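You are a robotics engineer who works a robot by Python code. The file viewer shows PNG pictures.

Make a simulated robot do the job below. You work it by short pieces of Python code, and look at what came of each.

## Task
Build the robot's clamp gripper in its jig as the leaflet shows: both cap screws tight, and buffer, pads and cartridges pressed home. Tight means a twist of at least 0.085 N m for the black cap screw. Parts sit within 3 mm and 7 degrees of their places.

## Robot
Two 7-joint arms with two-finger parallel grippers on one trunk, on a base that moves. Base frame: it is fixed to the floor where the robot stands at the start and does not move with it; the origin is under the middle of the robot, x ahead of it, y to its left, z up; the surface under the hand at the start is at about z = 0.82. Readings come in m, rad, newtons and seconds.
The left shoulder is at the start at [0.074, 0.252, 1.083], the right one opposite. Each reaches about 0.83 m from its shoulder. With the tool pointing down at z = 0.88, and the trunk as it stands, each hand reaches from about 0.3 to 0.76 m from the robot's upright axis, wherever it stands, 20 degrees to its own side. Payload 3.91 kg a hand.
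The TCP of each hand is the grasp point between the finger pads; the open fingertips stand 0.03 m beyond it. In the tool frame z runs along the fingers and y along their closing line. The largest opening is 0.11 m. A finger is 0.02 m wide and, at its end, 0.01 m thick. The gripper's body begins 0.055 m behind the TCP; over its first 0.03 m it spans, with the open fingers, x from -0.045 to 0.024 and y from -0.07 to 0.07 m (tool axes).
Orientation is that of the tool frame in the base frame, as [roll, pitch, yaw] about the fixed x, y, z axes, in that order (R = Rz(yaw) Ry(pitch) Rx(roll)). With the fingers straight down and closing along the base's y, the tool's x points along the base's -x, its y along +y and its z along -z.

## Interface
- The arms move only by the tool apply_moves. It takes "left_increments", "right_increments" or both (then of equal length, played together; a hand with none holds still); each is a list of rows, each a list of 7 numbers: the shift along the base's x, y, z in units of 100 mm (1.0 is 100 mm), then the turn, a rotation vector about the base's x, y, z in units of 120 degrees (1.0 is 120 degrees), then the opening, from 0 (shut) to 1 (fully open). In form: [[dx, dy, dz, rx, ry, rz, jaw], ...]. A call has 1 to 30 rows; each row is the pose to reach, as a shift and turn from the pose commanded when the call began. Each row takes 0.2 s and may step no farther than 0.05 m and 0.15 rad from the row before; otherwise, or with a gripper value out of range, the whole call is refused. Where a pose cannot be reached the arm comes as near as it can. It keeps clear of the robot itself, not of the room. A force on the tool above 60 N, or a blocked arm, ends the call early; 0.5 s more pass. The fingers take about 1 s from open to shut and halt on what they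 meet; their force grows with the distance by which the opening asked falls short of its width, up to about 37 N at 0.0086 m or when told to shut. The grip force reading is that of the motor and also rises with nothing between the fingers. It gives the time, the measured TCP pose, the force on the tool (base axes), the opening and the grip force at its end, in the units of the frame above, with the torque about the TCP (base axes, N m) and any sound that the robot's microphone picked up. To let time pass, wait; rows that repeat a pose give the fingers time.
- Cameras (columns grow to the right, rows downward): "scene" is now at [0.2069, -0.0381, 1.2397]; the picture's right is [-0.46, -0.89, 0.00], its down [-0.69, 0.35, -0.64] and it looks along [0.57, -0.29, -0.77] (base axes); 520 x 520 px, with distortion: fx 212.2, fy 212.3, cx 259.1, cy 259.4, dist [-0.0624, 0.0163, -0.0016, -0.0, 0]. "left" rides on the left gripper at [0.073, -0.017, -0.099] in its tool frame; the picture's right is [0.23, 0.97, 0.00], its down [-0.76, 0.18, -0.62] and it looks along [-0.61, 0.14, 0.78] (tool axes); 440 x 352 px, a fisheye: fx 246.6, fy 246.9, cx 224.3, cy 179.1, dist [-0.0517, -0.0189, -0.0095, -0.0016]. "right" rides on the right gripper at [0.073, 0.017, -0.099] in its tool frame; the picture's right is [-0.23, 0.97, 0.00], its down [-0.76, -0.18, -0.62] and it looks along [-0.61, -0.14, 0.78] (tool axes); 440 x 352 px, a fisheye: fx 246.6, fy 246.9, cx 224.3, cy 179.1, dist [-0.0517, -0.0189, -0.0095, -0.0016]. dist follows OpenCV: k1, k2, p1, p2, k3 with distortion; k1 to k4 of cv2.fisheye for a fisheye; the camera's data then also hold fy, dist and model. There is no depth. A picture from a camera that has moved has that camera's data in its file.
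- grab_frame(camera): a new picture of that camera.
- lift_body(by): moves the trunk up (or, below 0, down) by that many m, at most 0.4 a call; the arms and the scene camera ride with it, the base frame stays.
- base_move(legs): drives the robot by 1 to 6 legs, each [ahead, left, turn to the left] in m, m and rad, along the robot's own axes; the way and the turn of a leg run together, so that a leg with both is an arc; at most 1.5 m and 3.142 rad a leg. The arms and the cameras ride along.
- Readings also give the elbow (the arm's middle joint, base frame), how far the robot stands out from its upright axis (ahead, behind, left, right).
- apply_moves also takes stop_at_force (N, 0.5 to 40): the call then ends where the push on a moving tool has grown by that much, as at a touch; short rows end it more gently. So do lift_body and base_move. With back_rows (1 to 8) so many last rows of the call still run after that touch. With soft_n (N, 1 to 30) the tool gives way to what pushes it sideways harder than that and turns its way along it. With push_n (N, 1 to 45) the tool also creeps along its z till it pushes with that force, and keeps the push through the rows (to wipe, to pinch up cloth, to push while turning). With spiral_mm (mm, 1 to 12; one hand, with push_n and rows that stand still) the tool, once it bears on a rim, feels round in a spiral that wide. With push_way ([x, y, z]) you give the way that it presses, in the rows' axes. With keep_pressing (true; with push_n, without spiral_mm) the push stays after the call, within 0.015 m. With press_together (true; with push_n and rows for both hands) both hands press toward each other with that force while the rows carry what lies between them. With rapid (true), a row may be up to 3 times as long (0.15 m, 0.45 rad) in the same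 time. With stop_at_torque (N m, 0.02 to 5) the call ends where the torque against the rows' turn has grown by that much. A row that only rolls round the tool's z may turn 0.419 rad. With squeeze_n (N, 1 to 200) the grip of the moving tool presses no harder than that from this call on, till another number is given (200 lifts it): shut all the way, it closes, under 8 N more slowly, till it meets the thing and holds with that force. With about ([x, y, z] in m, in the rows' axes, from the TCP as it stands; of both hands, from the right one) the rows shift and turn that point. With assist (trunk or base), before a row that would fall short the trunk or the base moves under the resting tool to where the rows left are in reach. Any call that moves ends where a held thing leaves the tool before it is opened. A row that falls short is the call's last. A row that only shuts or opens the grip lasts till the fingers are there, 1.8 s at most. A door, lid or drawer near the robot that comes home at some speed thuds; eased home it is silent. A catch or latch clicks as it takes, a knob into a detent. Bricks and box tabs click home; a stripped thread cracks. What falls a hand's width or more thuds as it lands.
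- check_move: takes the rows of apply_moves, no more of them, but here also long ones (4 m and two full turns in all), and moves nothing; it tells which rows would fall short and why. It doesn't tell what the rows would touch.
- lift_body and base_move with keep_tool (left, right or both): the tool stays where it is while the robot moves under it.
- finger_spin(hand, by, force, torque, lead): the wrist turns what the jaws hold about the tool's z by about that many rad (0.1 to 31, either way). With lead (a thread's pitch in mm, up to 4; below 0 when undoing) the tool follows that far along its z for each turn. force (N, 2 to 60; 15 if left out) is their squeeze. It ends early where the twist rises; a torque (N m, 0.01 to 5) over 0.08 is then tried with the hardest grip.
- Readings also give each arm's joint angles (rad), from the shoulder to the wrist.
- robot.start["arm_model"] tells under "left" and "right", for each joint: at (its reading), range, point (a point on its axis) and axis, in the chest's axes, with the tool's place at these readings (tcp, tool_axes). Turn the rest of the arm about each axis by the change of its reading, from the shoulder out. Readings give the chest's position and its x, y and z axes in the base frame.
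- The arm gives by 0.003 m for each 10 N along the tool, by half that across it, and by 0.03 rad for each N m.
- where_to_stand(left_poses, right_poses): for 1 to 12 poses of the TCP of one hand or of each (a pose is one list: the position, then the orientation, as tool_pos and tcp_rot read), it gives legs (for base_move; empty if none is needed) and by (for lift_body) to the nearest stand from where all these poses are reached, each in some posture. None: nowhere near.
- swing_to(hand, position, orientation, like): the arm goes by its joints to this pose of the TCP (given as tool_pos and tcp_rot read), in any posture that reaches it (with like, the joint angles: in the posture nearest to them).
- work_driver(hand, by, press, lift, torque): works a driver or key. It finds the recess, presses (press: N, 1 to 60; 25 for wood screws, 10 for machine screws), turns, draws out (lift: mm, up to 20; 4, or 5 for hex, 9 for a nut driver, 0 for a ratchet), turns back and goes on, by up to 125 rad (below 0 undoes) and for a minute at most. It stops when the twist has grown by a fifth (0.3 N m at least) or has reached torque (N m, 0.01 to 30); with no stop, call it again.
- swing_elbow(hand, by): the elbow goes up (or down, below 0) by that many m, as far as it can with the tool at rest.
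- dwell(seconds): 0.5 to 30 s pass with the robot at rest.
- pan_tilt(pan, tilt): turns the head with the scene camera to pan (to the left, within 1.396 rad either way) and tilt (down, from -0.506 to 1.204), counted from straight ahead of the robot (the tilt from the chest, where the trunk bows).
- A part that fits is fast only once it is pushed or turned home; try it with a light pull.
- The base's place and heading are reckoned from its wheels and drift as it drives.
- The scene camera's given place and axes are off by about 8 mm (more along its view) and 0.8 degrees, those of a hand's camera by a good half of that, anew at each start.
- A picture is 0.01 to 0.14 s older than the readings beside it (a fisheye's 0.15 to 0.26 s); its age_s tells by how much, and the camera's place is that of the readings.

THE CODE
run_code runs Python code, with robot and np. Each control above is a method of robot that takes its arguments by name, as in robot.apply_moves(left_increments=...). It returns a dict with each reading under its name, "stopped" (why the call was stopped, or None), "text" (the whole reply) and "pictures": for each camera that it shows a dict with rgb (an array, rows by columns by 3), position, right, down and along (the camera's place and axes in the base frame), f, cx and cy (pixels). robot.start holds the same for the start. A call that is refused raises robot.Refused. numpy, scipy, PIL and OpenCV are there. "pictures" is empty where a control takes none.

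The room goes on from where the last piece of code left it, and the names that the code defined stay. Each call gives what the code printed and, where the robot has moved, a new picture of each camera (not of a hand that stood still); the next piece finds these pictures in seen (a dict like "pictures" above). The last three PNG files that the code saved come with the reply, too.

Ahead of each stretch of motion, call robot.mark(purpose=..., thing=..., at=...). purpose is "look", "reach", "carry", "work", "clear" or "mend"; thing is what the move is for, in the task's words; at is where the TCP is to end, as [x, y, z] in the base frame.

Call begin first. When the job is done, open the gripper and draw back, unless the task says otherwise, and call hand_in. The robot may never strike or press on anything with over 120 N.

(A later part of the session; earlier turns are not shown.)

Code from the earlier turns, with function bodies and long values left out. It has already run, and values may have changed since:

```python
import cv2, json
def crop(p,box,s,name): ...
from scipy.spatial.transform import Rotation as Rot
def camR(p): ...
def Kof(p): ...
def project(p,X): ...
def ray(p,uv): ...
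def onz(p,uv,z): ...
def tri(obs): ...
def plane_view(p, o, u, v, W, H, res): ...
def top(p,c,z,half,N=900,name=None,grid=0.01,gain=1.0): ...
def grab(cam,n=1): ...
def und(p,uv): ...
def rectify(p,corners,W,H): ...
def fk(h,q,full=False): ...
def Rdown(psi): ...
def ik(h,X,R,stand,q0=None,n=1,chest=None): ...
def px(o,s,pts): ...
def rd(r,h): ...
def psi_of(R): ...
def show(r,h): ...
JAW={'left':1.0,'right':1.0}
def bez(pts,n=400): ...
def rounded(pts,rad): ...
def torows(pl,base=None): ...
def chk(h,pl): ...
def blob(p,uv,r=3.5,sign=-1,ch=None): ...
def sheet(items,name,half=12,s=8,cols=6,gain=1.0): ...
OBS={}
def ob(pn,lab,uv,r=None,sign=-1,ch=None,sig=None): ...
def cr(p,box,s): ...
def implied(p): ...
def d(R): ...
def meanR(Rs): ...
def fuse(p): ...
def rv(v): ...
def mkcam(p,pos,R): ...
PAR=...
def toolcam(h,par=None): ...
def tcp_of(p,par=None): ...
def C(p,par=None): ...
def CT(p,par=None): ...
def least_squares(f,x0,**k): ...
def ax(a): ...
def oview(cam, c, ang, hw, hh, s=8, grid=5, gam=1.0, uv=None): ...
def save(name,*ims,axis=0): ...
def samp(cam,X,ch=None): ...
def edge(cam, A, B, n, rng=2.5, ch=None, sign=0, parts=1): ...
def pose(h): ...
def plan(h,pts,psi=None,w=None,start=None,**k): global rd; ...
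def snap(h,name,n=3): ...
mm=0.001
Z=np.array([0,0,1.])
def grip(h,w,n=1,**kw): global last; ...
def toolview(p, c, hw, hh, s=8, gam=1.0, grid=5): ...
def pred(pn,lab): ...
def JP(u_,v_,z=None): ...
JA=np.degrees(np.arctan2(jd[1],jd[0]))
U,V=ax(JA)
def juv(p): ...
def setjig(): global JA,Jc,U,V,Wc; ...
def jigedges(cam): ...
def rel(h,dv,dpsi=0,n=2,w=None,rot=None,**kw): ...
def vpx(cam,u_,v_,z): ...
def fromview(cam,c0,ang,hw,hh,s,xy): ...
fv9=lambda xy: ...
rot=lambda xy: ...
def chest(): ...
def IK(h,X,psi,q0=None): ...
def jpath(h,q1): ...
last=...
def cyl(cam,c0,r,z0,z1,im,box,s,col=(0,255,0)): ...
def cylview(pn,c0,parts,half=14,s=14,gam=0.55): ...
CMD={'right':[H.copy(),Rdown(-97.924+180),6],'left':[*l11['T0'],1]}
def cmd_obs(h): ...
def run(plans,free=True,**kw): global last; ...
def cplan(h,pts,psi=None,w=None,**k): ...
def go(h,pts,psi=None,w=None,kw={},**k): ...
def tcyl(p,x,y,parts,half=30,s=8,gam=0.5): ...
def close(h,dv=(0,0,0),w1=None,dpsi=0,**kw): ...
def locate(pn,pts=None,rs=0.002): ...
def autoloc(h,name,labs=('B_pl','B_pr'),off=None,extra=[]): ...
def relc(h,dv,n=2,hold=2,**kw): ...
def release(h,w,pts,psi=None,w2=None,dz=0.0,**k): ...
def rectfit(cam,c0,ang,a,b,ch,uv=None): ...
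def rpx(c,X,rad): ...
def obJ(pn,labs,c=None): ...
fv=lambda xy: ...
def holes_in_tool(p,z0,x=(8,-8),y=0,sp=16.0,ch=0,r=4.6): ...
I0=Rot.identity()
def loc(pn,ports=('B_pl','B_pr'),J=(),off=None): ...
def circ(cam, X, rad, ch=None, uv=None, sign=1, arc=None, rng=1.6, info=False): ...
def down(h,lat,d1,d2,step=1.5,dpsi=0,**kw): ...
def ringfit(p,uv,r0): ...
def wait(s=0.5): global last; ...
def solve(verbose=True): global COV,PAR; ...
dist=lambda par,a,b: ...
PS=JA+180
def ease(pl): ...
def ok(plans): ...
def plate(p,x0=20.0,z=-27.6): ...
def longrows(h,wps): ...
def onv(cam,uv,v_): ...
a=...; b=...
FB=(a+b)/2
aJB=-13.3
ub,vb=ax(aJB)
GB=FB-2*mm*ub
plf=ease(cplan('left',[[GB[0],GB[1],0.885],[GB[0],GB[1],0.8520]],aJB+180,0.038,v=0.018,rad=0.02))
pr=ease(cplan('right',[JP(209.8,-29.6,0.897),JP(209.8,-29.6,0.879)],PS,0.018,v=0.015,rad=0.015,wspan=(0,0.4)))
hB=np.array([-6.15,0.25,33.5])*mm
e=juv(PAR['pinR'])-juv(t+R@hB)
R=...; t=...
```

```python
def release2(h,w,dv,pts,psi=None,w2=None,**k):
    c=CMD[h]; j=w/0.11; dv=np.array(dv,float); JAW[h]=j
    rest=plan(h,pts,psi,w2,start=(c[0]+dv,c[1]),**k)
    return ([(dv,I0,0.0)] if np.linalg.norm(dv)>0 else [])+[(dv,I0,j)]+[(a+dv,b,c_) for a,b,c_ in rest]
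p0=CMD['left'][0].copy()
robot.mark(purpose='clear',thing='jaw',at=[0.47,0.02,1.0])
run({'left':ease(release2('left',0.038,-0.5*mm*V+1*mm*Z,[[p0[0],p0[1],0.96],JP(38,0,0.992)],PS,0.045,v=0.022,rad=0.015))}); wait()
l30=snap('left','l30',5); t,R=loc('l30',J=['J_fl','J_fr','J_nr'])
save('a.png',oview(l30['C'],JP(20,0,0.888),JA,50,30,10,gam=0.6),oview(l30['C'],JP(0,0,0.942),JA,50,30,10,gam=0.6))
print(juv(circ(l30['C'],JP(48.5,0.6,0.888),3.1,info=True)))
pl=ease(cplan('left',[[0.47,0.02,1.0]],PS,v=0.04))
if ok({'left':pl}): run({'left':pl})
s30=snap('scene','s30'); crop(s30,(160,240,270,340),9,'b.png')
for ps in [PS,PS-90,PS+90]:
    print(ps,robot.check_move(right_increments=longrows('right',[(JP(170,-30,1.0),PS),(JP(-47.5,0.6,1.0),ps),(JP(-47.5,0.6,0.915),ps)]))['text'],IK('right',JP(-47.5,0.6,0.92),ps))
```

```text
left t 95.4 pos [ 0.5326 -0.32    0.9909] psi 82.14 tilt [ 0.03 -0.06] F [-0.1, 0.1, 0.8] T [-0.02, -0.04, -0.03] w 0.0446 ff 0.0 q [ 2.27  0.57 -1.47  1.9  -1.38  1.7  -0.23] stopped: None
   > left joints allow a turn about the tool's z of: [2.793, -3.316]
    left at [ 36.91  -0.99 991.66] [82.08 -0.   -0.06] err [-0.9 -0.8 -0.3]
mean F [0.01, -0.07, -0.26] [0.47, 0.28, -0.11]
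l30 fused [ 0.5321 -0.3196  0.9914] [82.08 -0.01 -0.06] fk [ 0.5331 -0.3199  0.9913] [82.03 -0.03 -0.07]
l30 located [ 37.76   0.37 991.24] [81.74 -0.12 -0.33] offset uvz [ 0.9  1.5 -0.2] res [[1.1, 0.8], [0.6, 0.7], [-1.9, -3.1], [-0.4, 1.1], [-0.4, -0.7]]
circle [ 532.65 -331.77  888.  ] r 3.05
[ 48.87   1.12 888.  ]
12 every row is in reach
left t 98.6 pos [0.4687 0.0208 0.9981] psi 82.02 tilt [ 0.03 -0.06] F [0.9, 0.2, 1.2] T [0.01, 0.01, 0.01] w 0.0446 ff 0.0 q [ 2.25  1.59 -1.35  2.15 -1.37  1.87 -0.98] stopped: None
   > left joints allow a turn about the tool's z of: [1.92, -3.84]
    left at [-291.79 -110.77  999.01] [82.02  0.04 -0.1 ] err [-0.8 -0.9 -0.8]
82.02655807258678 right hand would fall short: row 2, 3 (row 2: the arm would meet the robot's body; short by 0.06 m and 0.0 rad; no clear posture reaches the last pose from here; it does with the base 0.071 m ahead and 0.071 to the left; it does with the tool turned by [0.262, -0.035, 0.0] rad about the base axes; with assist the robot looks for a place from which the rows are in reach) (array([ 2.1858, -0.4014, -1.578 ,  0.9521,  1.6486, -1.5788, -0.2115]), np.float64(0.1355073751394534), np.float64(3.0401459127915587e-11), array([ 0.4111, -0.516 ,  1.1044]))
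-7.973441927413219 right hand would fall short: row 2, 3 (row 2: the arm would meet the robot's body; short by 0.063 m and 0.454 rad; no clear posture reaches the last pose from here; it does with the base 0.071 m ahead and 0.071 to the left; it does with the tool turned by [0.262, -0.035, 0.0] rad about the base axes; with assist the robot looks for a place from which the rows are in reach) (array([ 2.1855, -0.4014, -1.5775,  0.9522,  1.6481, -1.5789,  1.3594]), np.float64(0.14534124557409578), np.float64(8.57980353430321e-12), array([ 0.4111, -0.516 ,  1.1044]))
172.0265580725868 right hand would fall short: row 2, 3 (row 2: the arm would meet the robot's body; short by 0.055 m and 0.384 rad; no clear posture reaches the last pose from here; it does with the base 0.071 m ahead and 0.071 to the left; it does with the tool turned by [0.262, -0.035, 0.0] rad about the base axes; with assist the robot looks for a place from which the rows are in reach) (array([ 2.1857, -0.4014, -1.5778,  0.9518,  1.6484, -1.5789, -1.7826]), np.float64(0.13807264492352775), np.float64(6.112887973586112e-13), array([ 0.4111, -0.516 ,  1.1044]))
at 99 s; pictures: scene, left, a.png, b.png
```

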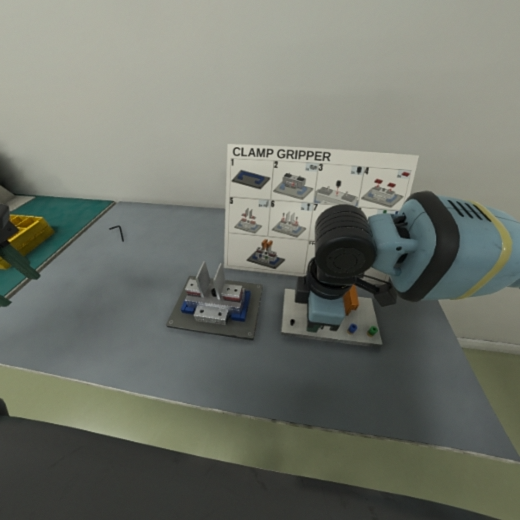

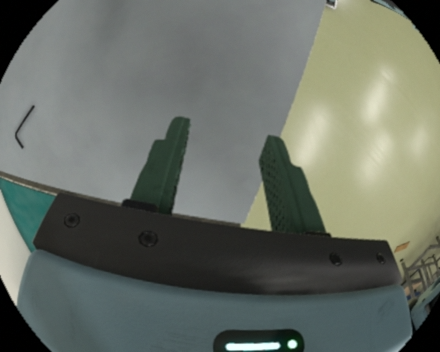

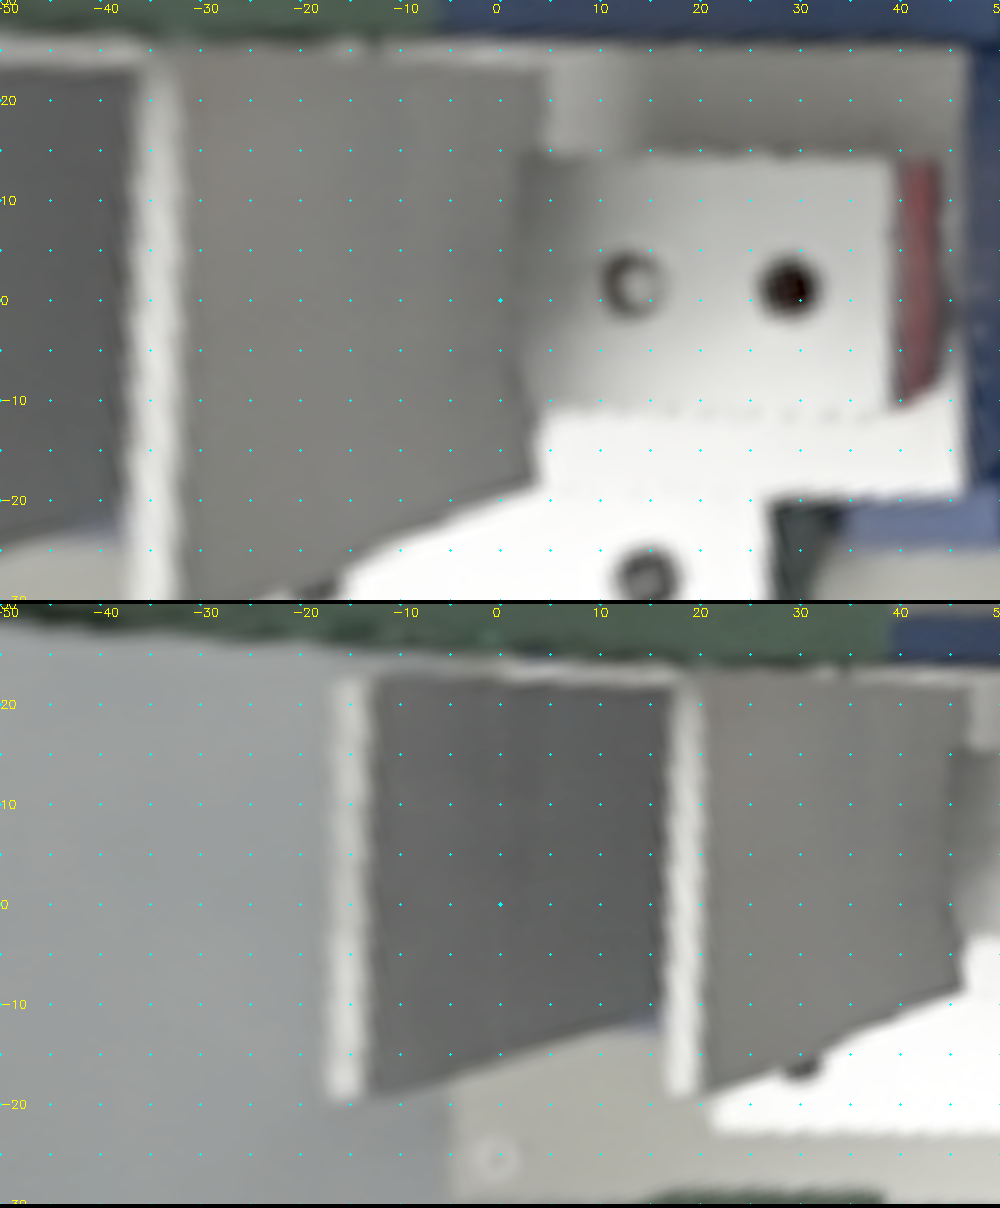

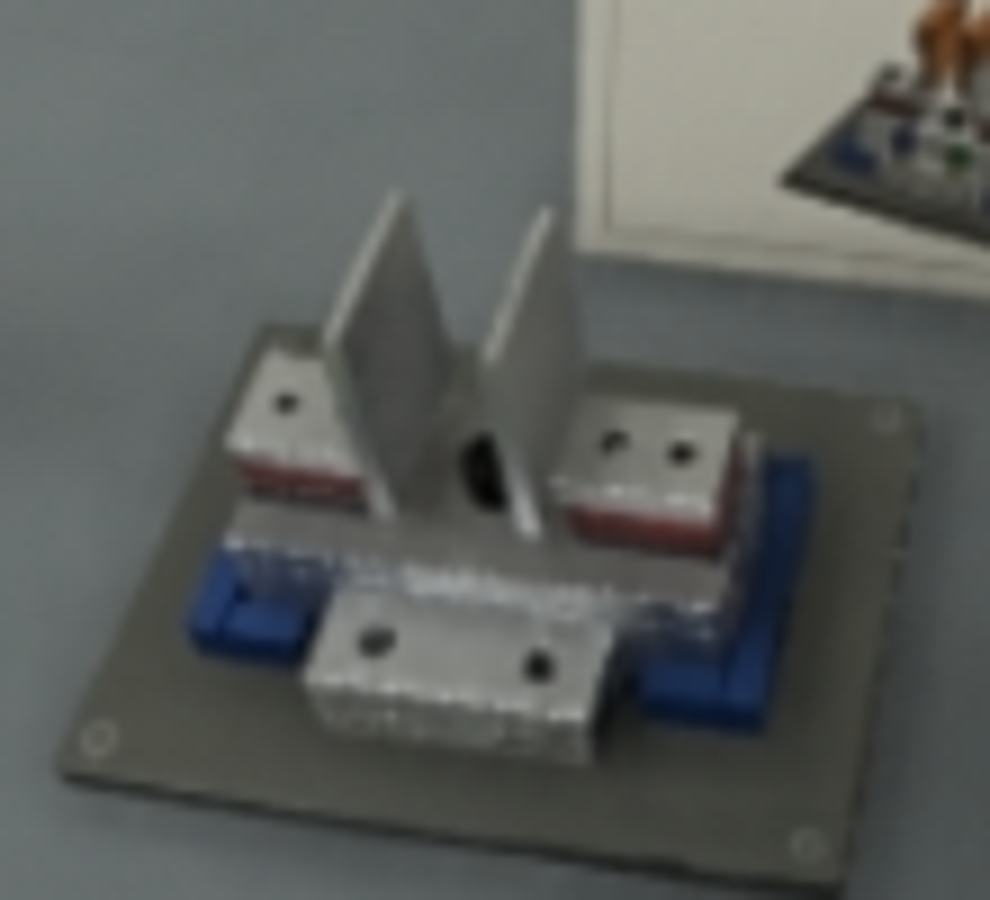

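```python
del OBS[('l30','J_fl')]
locate('l30')
r12=snap('right','r12',6)
parts=[(0.00425,0.842,0.847),(0.0025,0.8336,0.842)]
row1=np.hstack([cylview(pn,JP(209.8,-29.6),parts,half=17,s=9) for pn in ['r7','r3','r12','r1']])
row2=np.hstack([cylview(pn,JP(209.8,-29.6),[(1e-6,0.842,0.847),(1e-6,0.8336,0.842)],half=17,s=9,gam=0.4) for pn in ['r7','r3','r12','r1']])
save('a.png',row1,row2)
t,R=r12['T0']; print(R.T@(JP(209.8,-29.6,0.847)-t)*1000)
print(juv(circ(C('r12'),JP(249.8,-29.3,0.8336),3.0,info=True)),juv(circ(C('r12'),PAR['blue'],3.0,ch=2,info=True)))
```

```text
l30 located [ 38.13  -0.23 992.22] [82.27  0.04 -0.04] offset uvz [1.2 0.9 0.8] res [[0.3, 0.1], [0.0, 0.2], [0.0, 0.2], [-0.4, -0.7]]
r12 fused [ 0.4801 -0.4857  0.8805] [81.83  0.3   0.07] fk [ 0.4802 -0.4854  0.8803] [81.91  0.4   0.08]
[ 1.307   0.1951 33.4687]
circle [ 474.36 -526.45  833.6 ] r 3.28
circle [ 468.83 -565.95  854.52] r 2.83
[249.75 -29.6  833.6 ] [289.64 -29.6  854.52]
at 99 s; pictures: a.png
```

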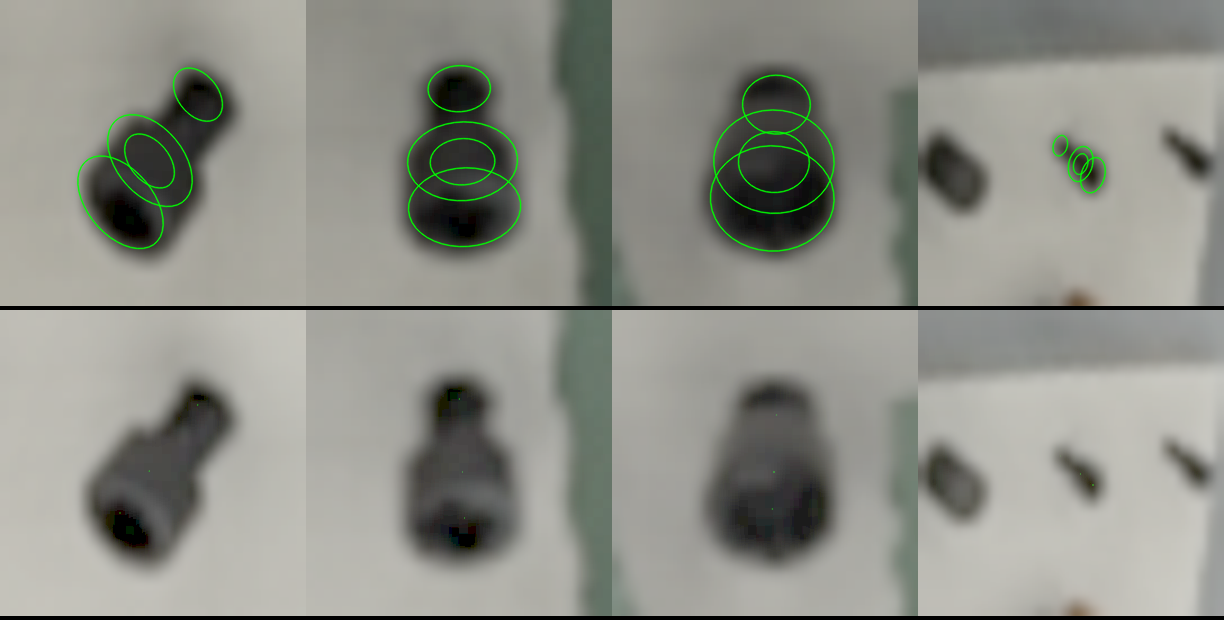

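```python
robot.mark(purpose='reach',thing='black cap screw',at=JP(209.8,-29.6,0.873).tolist())
def nudge(h,du,dv,dz,dpsi=0,w=None,n=3,rot=None,free=True,**kw):
    dd=(du*U+dv*V+dz*Z)*mm; r_=np.array([0,0,np.radians(dpsi)])+(0 if rot is None else np.array(rot)); j0=JAW[h]; j1=j0 if w is None else w/0.11
    fr={2:[0.7,1],3:[0.45,0.9,1]}.get(n) or [(lambda a:3*a*a-2*a**3)(k/n) for k in range(1,n+1)]
    return run({h:[(dd*a,Rot.from_rotvec(r_*a),j0+(j1-j0)*a) for a in fr]},free=free,**kw)
nudge('right',1.2,-0.2,-7.2); wait()
r13=snap('right','r13',6)
def silfit(p,x,y,ztop,parts,free=(0,1),half=16,ch=None,dark=True):
    # fit coaxial cylinders (r,dz0,dz1 below top; mm, tool frame) to the dark silhouette, ignoring green finger pixels
    cam=CT(p); q=np.round(project(cam,np.array([x,y,ztop+4])*mm)).astype(int)
    im=p['rgb'][q[1]-half:q[1]+half,q[0]-half:q[0]+half].astype(float); g=im.mean(2)
    green=(im[...,1]-(im[...,0]+im[...,2])/2)>0.13*g+1.5; wgt=1-cv2.dilate(green.astype(np.uint8),np.ones((3,3)))
    th=np.linspace(0,2*np.pi,32); S=8
    def render(v):
        M=np.zeros((2*half*S,2*half*S),np.uint8)
        for r_,a,b in parts:
            X=np.vstack([np.c_[v[0]+r_*np.cos(th),v[1]+r_*np.sin(th),np.full(32,v[2]+z)] for z in (a,b)])*mm
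            P_=((project(cam,X)-(q-half)+0.5)*S-0.5)*16; cv2.fillConvexPoly(M,cv2.convexHull(P_.astype(np.int32)),255,cv2.LINE_AA,4)
        return cv2.GaussianBlur(cv2.resize(M/255.,(2*half,2*half),interpolation=cv2.INTER_AREA),(0,0),0.8)
    v0=np.array([x,y,ztop],float); near=cv2.dilate((render(v0)>0.3).astype(np.uint8),np.ones((9,9)))*wgt>0
    def f(a):
        v=v0.copy(); v[list(free)]+=a; m=render(v)[near]; A=np.c_[m,1-m]; return A@np.linalg.lstsq(A,g[near],rcond=None)[0]-g[near]
    from scipy.optimize import minimize
    s=minimize(lambda a:(f(a)**2).mean(),np.zeros(len(free)),method='Nelder-Mead',options={'initial_simplex':np.vstack([np.zeros(len(free)),np.eye(len(free))*0.5]),'xatol':0.02,'fatol':0.01})
    v=v0.copy(); v[list(free)]+=s.x; print(p['name'],'fit',v.round(2),'rms %.1f'%np.sqrt(s.fun)); return v
SCR=[(4.25,0,5.3),(2.6,5.3,13.8)]
t,R=r13['T0']; x0=R.T@(JP(209.8,-29.6,0.8474)-t)*1000; print(x0)
v=silfit(r13,*x0,SCR)
print(juv(circ(C('r13'),JP(249.8,-29.3,0.8336),3.0,info=True)),juv(circ(C('r13'),PAR['blue'],3.0,ch=2,info=True)))
save('a.png',tcyl(r13,v[0],v[1],[(a,v[2]+b,v[2]+c_) for a,b,c_ in SCR],half=30,s=12))
```

```text
right t 99.3 pos [ 0.4798 -0.4871  0.8743] psi 81.91 tilt [ 0.31 -0.1 ] F [0.5, -0.2, 0.3] T [-0.01, 0.0, -0.02] w 0.0194 ff 0.0 q [ 2.11  0.43 -1.63  1.96  1.54 -1.52 -0.03] stopped: None
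   > right joints allow a turn about the tool's z of: [2.967, -2.967]
    right at [211.08 -29.68 874.12] [81.86  0.32 -0.06] err [0.2 0.1 1.8]
mean F [0.1, -0.17, -0.13] [-0.19, 0.08, -0.42]
r13 fused [ 0.4795 -0.4881  0.8742] [81.85  0.32  0.01] fk [ 0.4799 -0.4872  0.8722] [81.9   0.3  -0.01]
[-1.2554 -0.0308 26.835 ]
r13 fit [-0.59  0.52 26.83] rms 10.8
circle [ 474.   -527.15  833.6 ] r 3.29
circle [ 468.38 -566.95  854.52] r 2.85
[250.49 -29.86 833.6 ] [290.69 -29.91 854.52]
at 100 s; pictures: scene, right, a.png
```

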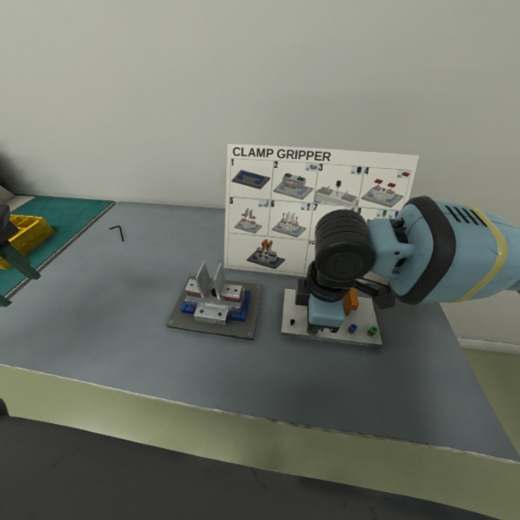

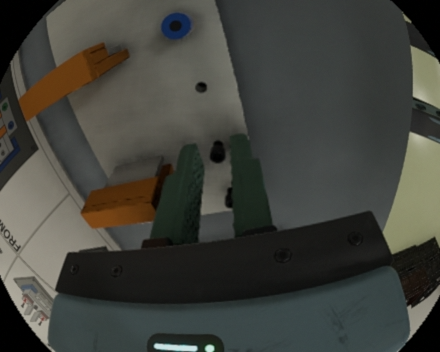

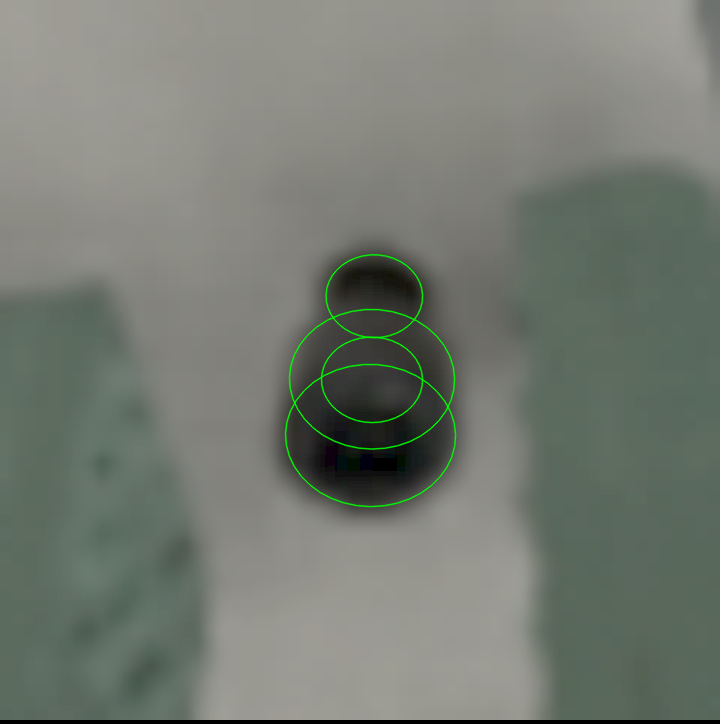

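```python
def close2(h,du,dv,dz,w1=None,dpsi=0,**kw):
    dd=(du*U+dv*V+dz*Z)*mm; R=Rot.from_euler('z',dpsi,degrees=True); j1=JAW[h] if w1 is None else w1/0.11
    return run({h:[(dd*0.9,R,(JAW[h]+j1)/2),(dd,R,j1),(dd,R,0.0)]},free=False,**kw)
close2('right',-0.4,-0.8,-1.0)
r14=snap('right','r14',4)
if 0.005<last['right_gripper_width']<0.010:
    robot.mark(purpose='carry',thing='black cap screw',at=JP(48.6,0.6,0.925).tolist())
    p0=CMD['right'][0].copy()
    run({'right':ease(cplan('right',[[p0[0],p0[1],0.935],JP(195,-22,0.96)],None,v=0.018,rad=0.015))})
    r15=snap('right','r15',4); s15=snap('scene','s15')
    save('a.png',*[tcyl(p,0,-0.4,[(4.25,25.7,31),(2.5,31,51)],half=30,s=9) for p in (r14,r15)],axis=1)
    crop(s15,(270,280,340,345),10,'b.png')
```

```text
right t 100.7 pos [ 0.4801 -0.487   0.8719] psi 81.91 tilt [ 0.31 -0.1 ] F [0.2, 0.3, 0.0] T [-0.04, -0.02, -0.01] w 0.0086 ff 36.9 q [ 2.11  0.43 -1.63  1.96  1.54 -1.51 -0.03] stopped: None
   > right joints allow a turn about the tool's z of: [2.967, -2.967]
    right at [210.58 -30.14 871.72] [81.89  0.33 -0.06]
r14 fused [ 0.4793 -0.4876  0.8717] [81.89  0.33 -0.06] fk [ 0.4789 -0.4876  0.8712] [81.8   0.31  0.01]
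right t 102.5 pos [ 0.4903 -0.4741  0.9613] psi 81.91 tilt [ 0.31 -0.1 ] F [0.3, 0.0, -1.1] T [-0.03, 0.03, -0.04] w 0.0086 ff 37.0 q [ 2.25  0.38 -1.52  1.88  1.72 -1.63 -0.05] stopped: None
   > right joints allow a turn about the tool's z of: [3.316, -2.967]
    right at [195.87 -21.27 960.58] [81.9   0.26 -0.07] err [0.7 0.6 0.5]
r15 fused [ 0.4901 -0.4742  0.9606] [81.9   0.26 -0.07] fk [ 0.4893 -0.473   0.9613] [81.84  0.31 -0.03]
at 103 s; pictures: scene, right, a.png, b.png
```

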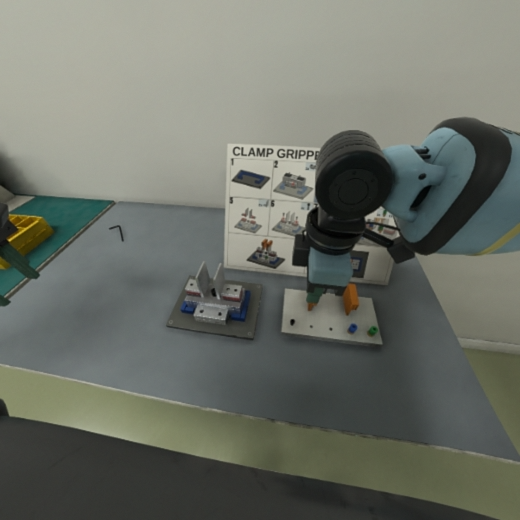

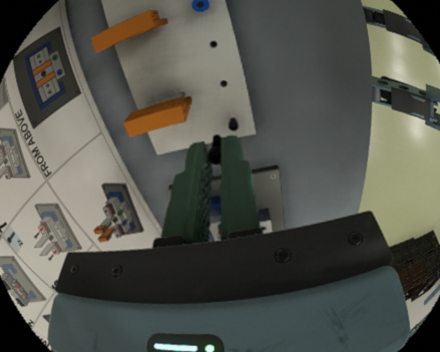

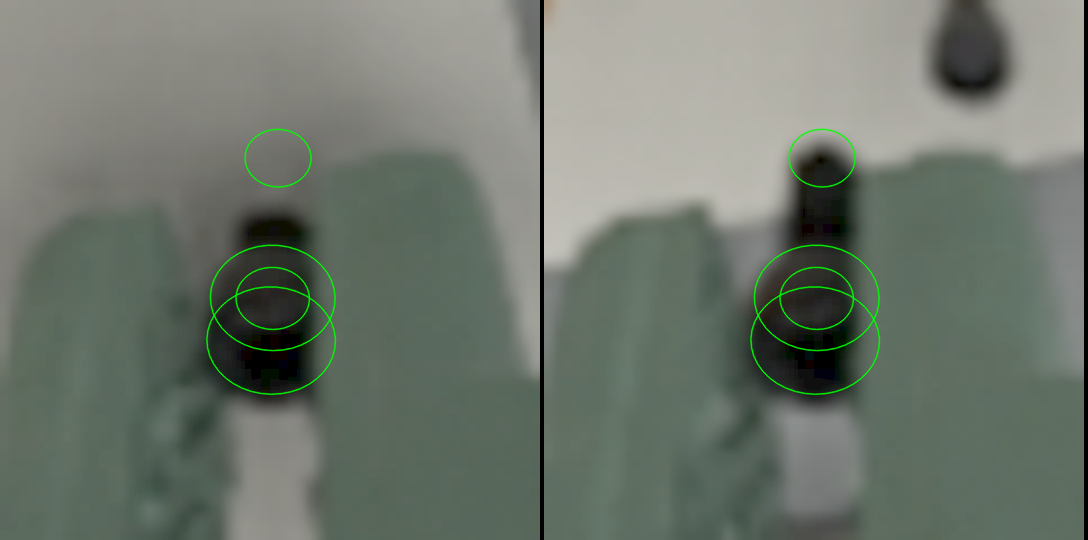

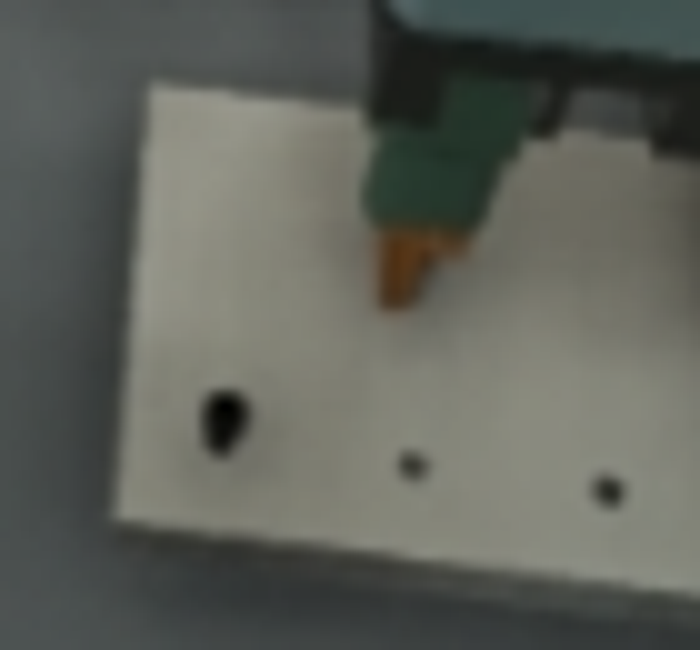

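```python
b0=np.array(last['robot x, y, heading'])
last=robot.base_move(legs=[[0.0,0.11,0.0]]); show(last,'right'); b1=np.array(last['robot x, y, heading']); print(b0,b1)
Rz=rv([0,0,b1[2]-b0[2]])
for h in CMD:
    CMD[h][0]=Rz@(CMD[h][0]-[b0[0],b0[1],0])+[b1[0],b1[1],0]; CMD[h][1]=Rz@CMD[h][1]; CMD[h][2]=1; cmd_obs(h)
if not last['stopped']:
    pl=ease(cplan('right',[JP(48.6,0.6,0.957),JP(48.6,0.6,0.944)],PS,v=0.018,rad=0.015))
    if ok({'right':pl}):
        run({'right':pl}); wait(); r16=snap('right','r16',6); s16=snap('scene','s16')
        crop(r16,(100,20,320,240),4.5,'a.png')
        save('b.png',oview(C('r16'),JP(30,0,0.888),JA,50,45,10,gam=0.6))
```

```text
right t 104.2 pos [ 0.505  -0.3651  0.9614] psi 81.80 tilt [0.27 0.02] F [0.3, 1.0, -0.4] T [-0.03, 0.0, 0.01] w 0.0086 ff 36.9 q [ 2.25  0.38 -1.52  1.88  1.72 -1.63 -0.05] stopped: None
[ 0.0583 -0.3729 -0.132 ] [ 0.0734 -0.2585 -0.132 ]
    right at [ 86.06 -21.54 961.26] [81.76  0.27  0.01] err [3.2 0.6 0.6]
    left at [-401.27 -108.84 1000.31] [81.98 -0.04 -0.01] err [2.5 1.  0.2]
6 every row is in reach
right t 105.8 pos [ 0.5314 -0.3328  0.945 ] psi 81.80 tilt [ 0.26 -0.04] F [0.0, 0.4, -0.1] T [0.05, -0.01, -0.01] w 0.0086 ff 36.1 q [ 2.21  0.26 -1.54  1.73  1.67 -1.61 -0.09] stopped: None
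   > right joints allow a turn about the tool's z of: [3.142, -2.793]
    right at [ 50.39   0.54 944.3 ] [81.84  0.28 -0.04] err [ 1.2 -0.   0.2]
mean F [-0.32, -0.49, 0.18] [0.36, 0.3, 0.28]
r16 fused [ 0.5319 -0.3332  0.9442] [81.84  0.27 -0.03] fk [ 0.5311 -0.3331  0.9447] [81.81  0.34  0.01]
at 106 s; pictures: scene, right, left, a.png, b.png
```

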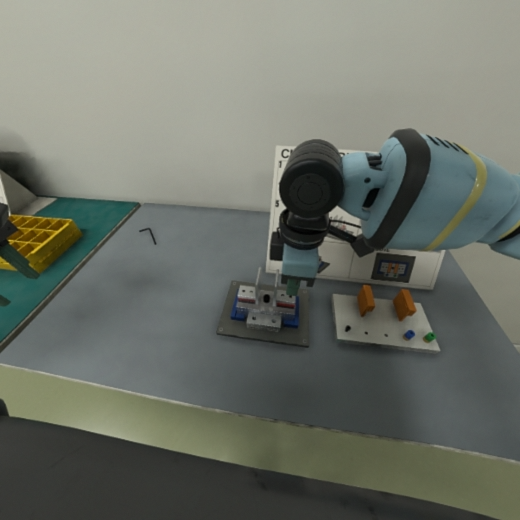

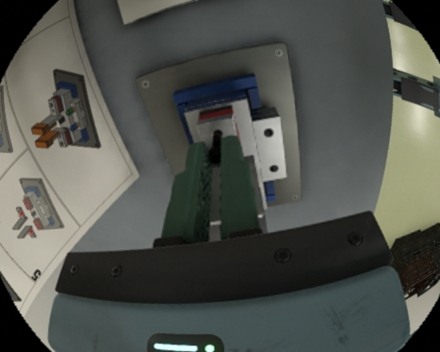

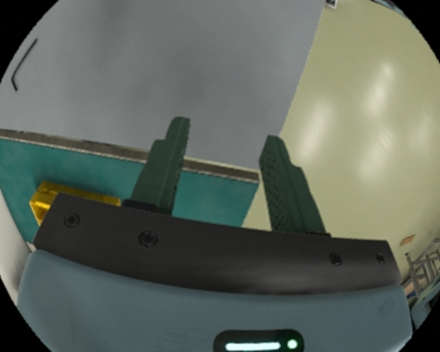

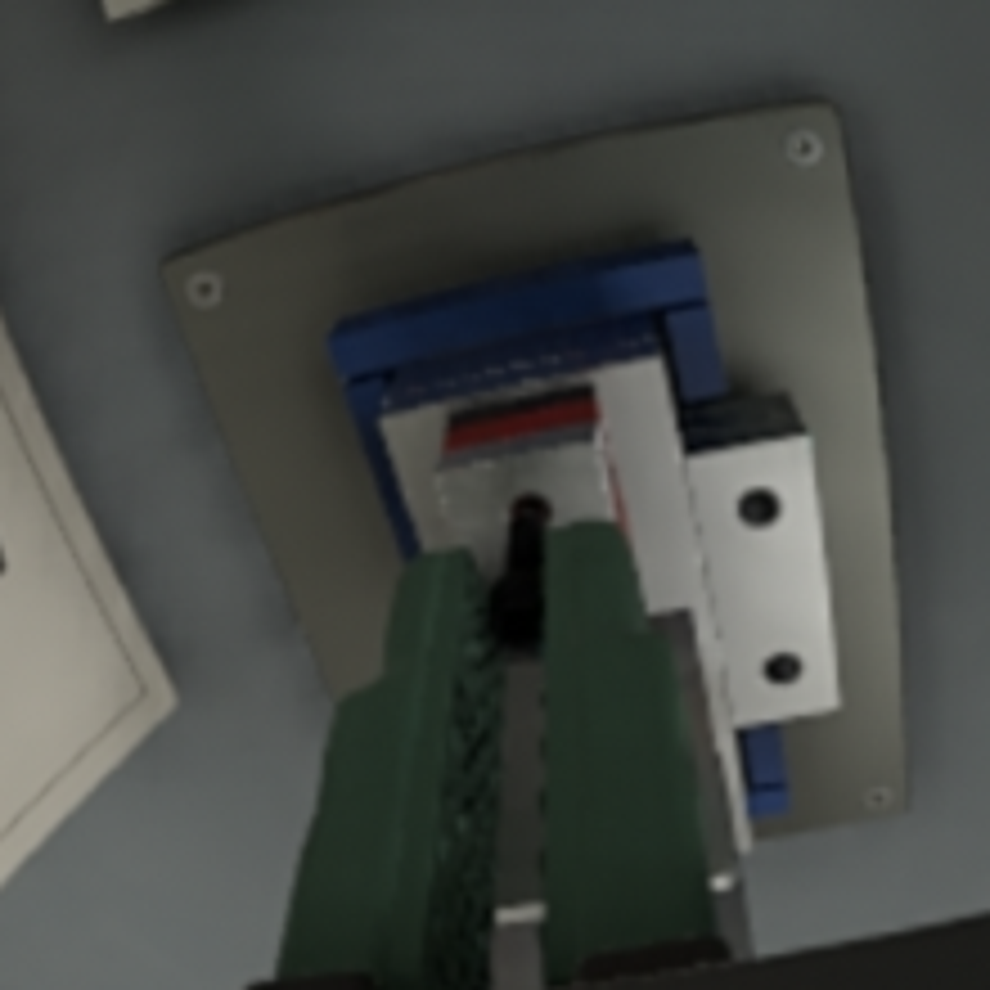

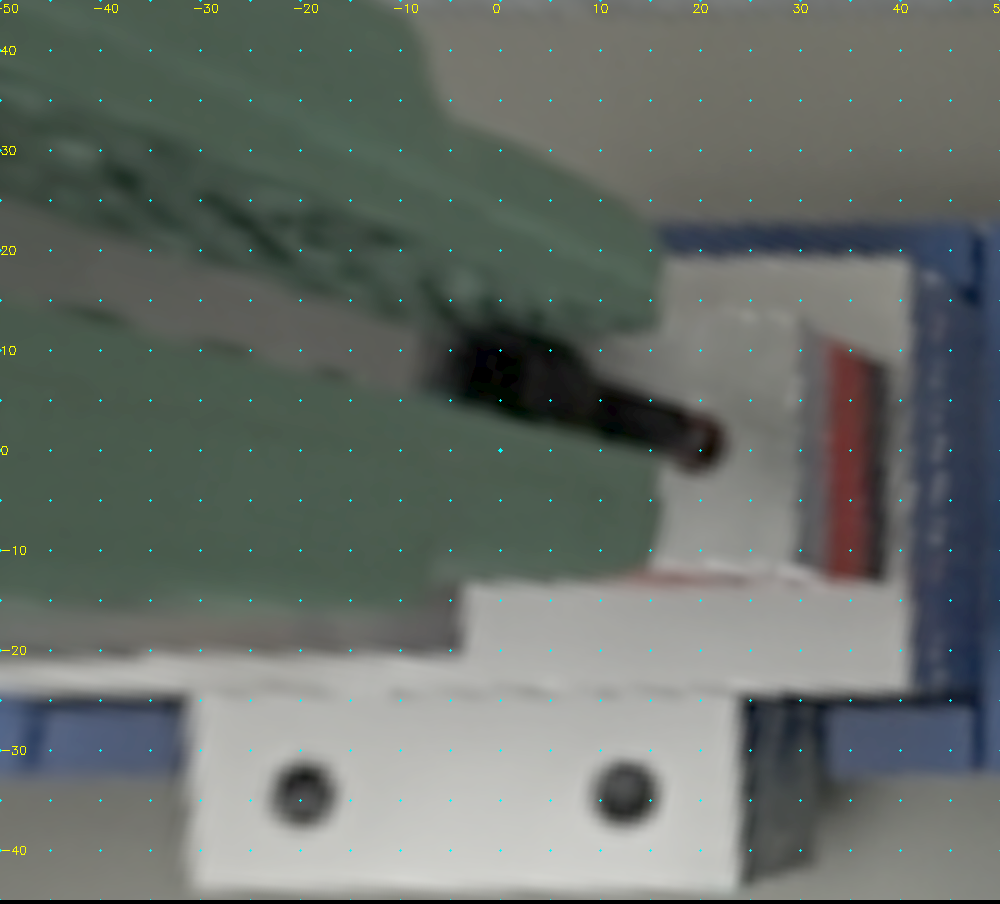

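```python
t,R=loc('r16',J=['J_fr','J_nr'])
Hh=circ(r16['C'],JP(48.8,0.6,0.888),3.1,uv=(U,V),arc=(-120,70),info=True); print(juv(Hh))
tip=np.array([0,-0.4,49.7])*mm; e=(juv(JP(48.6,0.6,0.888))+juv(Hh))/2-juv(t+R@tip); print(e)
if np.abs(e[:2]).max()<2.5:
    down('right',e[:2],3.5,26,step=1.5,stop_at_force=4); wait()
    r17=snap('right','r17',5); t,R=loc('r17',J=['J_fr','J_nr']); print(juv(t+R@tip))
    save('a.png',tcyl(r17,0,-0.4,[(4.25,24.8,30)],half=40,s=11))
```

```text
r16 located [ 49.23   0.64 944.07] [81.89  0.27 -0.01] offset uvz [-1.2  0.1 -0.2] res [[-0.1, 0.1], [0.2, 0.1], [0.2, 0.0], [-0.3, -0.3]]
circle [ 532.34 -331.16  888.  ] r 3.20
[ 48.31   0.72 888.  ]
[-0.755 -0.62  -6.38 ]
right t 110.3 pos [ 0.5316 -0.3325  0.9218] psi 81.80 tilt [ 0.26 -0.04] F [-0.1, -0.7, 0.7] T [-0.03, -0.04, -0.02] w 0.0086 ff 36.9 q [ 2.18  0.26 -1.56  1.74  1.63 -1.59 -0.09] stopped: stopped in row 17 (right hand): the force on the tool changed by as much as was asked; the commanded pose now lies on the row's line, as far along as the tool got
   > right joints allow a turn about the tool's z of: [3.142, -2.793]
   > stopped in row 17 (right hand): the force on the tool changed by as much as was asked; the commanded pose now lies on the row's line, as far along as the tool got
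    right at [ 50.27   0.7  920.93] [81.81  0.26 -0.08] err [0. 0. 0.]
mean F [0.14, 0.37, -0.05] [1.32, 0.29, 0.3]
r17 fused [ 0.5319 -0.3331  0.9209] [81.77  0.35 -0.03] fk [ 0.5306 -0.3324  0.9229] [81.88  0.45  0.03]
r17 located [ 49.27   0.27 922.28] [81.91  0.38 -0.01] offset uvz [-1.  -0.3  1.3] res [[0.1, 0.1], [0.1, 0.0], [0.2, 0.2], [-0.3, -0.3]]
[ 49.23   0.99 872.58]
at 111 s; pictures: scene, right, a.png
```

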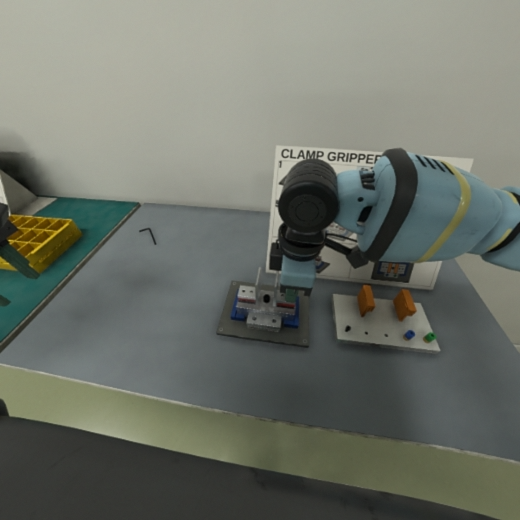

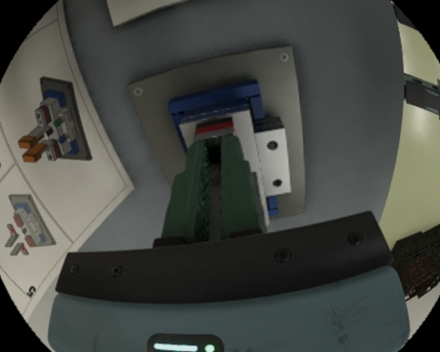

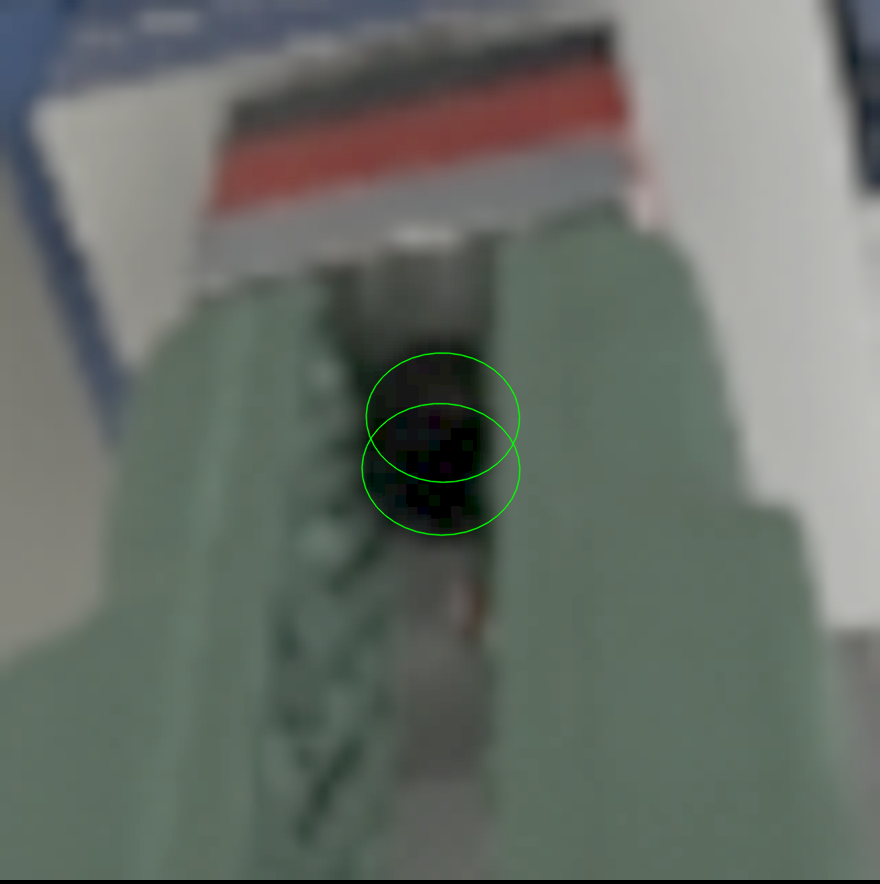

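```python
robot.mark(purpose='work',thing='black cap screw',at=JP(49.6,0.6,0.919).tolist())
nudge('right',-0.4,-0.2,-0.8,n=2,free=False)
def spin(h,**k):
    global last
    last=robot.finger_spin(hand=h,**k); show(last,h); JAW[h]=last[h+'_gripper_width']/0.11; CMD[h][2]=0; cmd_obs(h)
spin('right',by=12.6,force=15,torque=0.12,lead=0.8); wait()
r18=snap('right','r18',5); s18=snap('scene','s18')
crop(r18,(120,50,320,230),5,'a.png'); crop(s18,(210,250,330,355),8,'b.png')
```

```text
right t 111.4 pos [ 0.5314 -0.3325  0.9218] psi 81.68 tilt [0.39 0.06] F [4.0, 0.2, 2.5] T [-0.03, 0.01, 0.0] w 0.0086 ff 37.2 q [ 2.18  0.26 -1.56  1.74  1.63 -1.59 -0.09] stopped: None
   > right joints allow a turn about the tool's z of: [3.142, -2.793]
    right at [ 50.28   0.52 920.96] [81.73  0.36 -0.03]
right t 140.6 pos [ 0.5319 -0.3339  0.9202] psi 78.93 tilt [0.31 0.23] F [-0.9, 0.2, 0.4] T [0.03, 0.01, -0.01] w 0.0171 ff 0.0 q [ 1.88  0.22 -1.23  1.74  1.39 -1.89 -0.06] stopped: None
   > left_mean force: [-0.1, 0.08, 0.07]
   > right_mean force: [0.07, -0.3, -0.28]
   > fingers rolled: 12.601
   > strokes: 6
    right at [ 50.9    0.51 920.7 ] [78.94  0.2   0.27] err [0. 0. 0.]
mean F [0.29, 0.31, -0.17] [-0.01, 0.08, -0.56]
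r18 fused [ 0.5317 -0.3337  0.9207] [79.03  0.21  0.27] fk [ 0.5306 -0.3332  0.9209] [78.98  0.3   0.23]
at 141 s; pictures: scene, right, a.png, b.png
```

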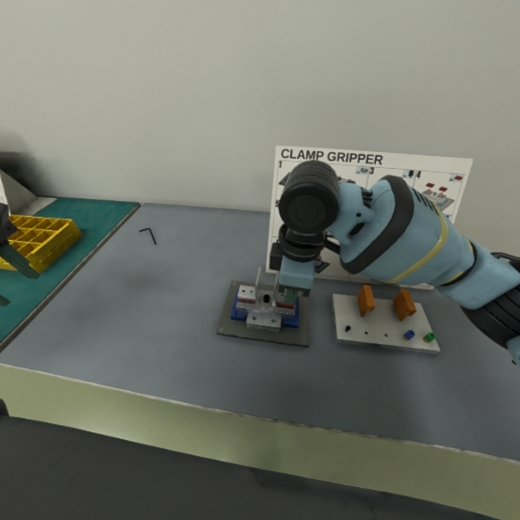

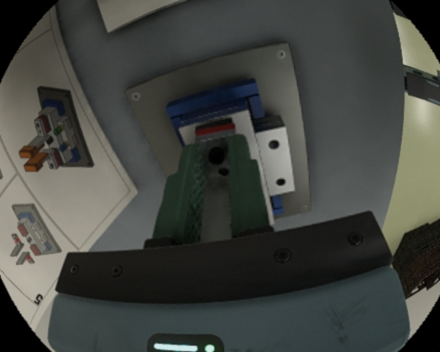

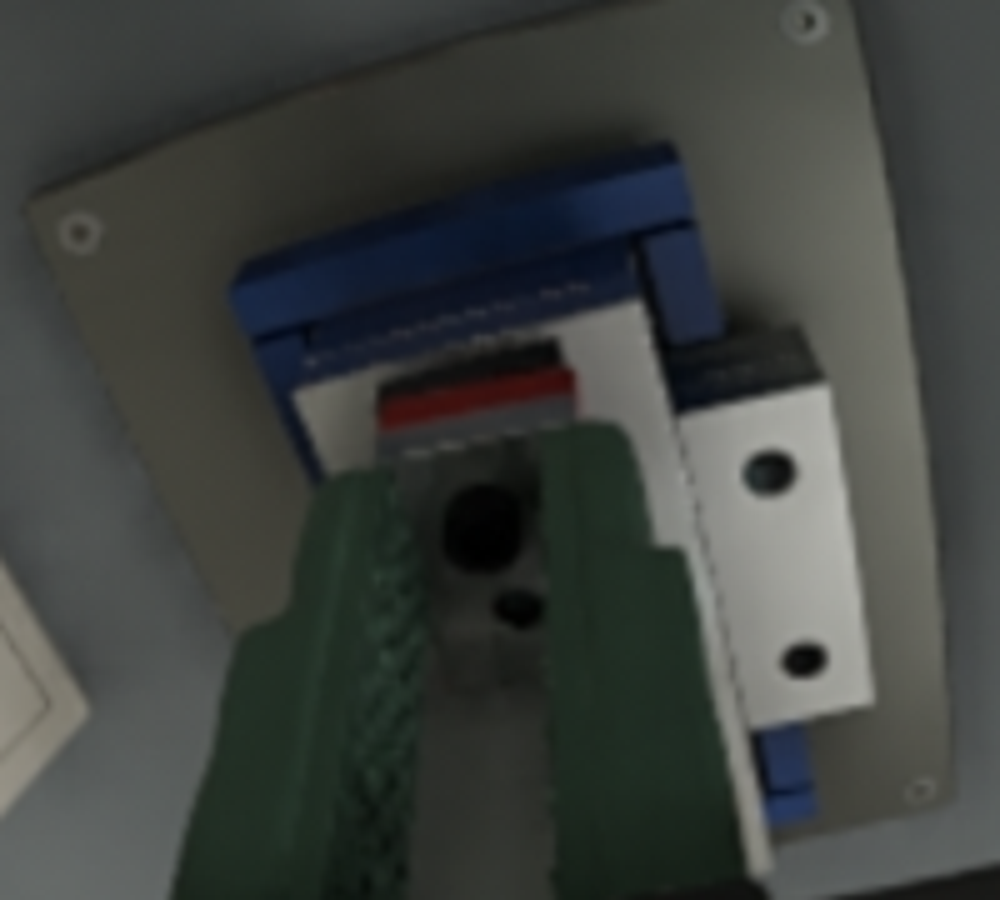

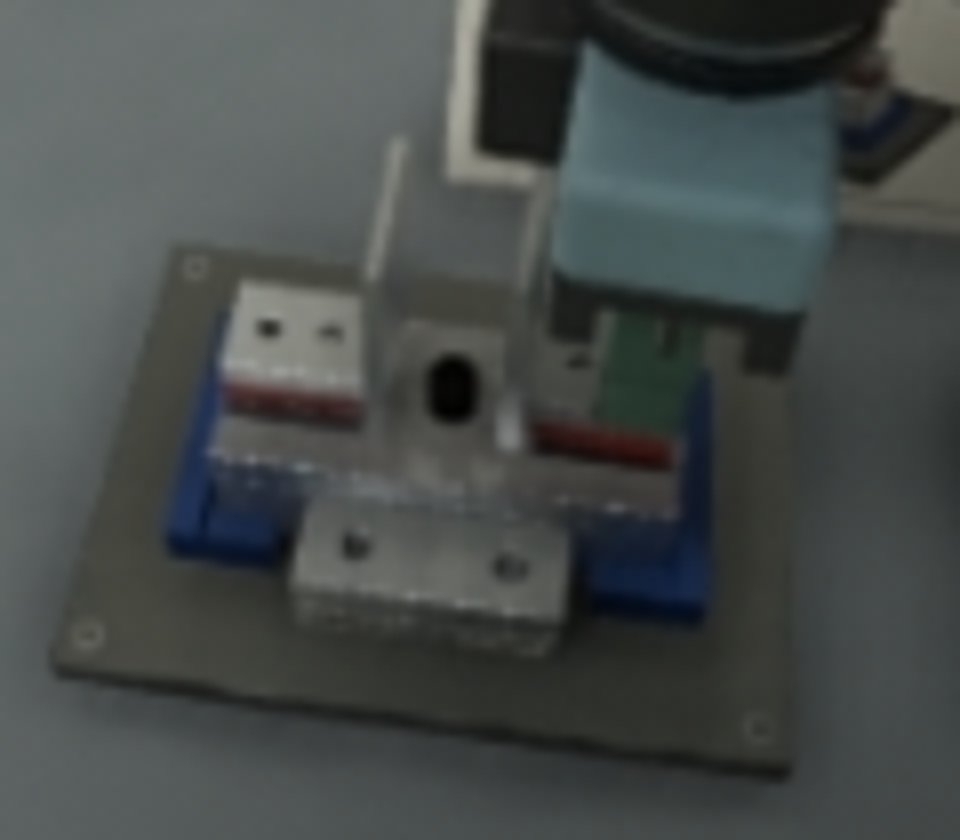

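```python
def headz(p,u_,v_,z0):
    # height of the head's top from its far rim, with the axis at the hole
    c=p['C']; dirv=JP(u_,v_,z0)-c['position']; dirv[2]=0; dirv/=np.linalg.norm(dirv); side=np.cross(Z,dirv)
    X=circ(c,JP(u_,v_,z0),4.35,uv=(dirv,side),arc=(-90,91),info=True,rng=1.5)
    dd=X-c['position']; k=((JP(u_,v_)-c['position'])@dirv)/(dd@dirv); z=c['position'][2]+dd[2]*k
    print(p['name'],'head top z %.2f'%(z*1000),'side offset %.2f'%((X-JP(u_,v_,z0))@side*1000)); return z
t,R=loc('r18',J=['J_fr','J_nr'],off=-1*mm*U); t,R=locate('r18',['B_pl','B_pr'])
headz(r18,48.6,0.6,0.896); locate('r17',['B_pl','B_pr'])
save('a.png',*[oview(p['C'],JP(45,0,0.888),JA,30,22,14,gam=0.45) for p in (r17,r18)])
save('b.png',cylview(r17['C'],JP(48.6,0.6),[(0.00425,0.892,0.897)],half=22,s=12,gam=0.4),cylview(r18['C'],JP(48.6,0.6),[(0.00425,0.8904,0.8954)],half=22,s=12,gam=0.4),axis=1)
```

```text
r18 located [ 49.61   0.19 919.91] [79.12  0.22  0.29] offset uvz [-1.3 -0.3 -0.8] res [[-0.1, 0.0], [0.2, 0.1], [0.2, 0.1], [-0.3, -0.3]]
r18 located [ 49.61   0.1  919.99] [79.02  0.21  0.27] offset uvz [-1.3 -0.4 -0.7] res [[-0.1, -0.0], [0.1, 0.0]]
circle [ 531.85 -332.1   896.  ] r 4.61
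r18 head top z 894.90 side offset -0.01
r17 located [ 49.29   0.13 922.31] [81.77  0.35 -0.03] offset uvz [-1.  -0.4  1.4] res [[0.0, 0.0], [-0.0, -0.0]]
at 141 s; pictures: a.png, b.png
```

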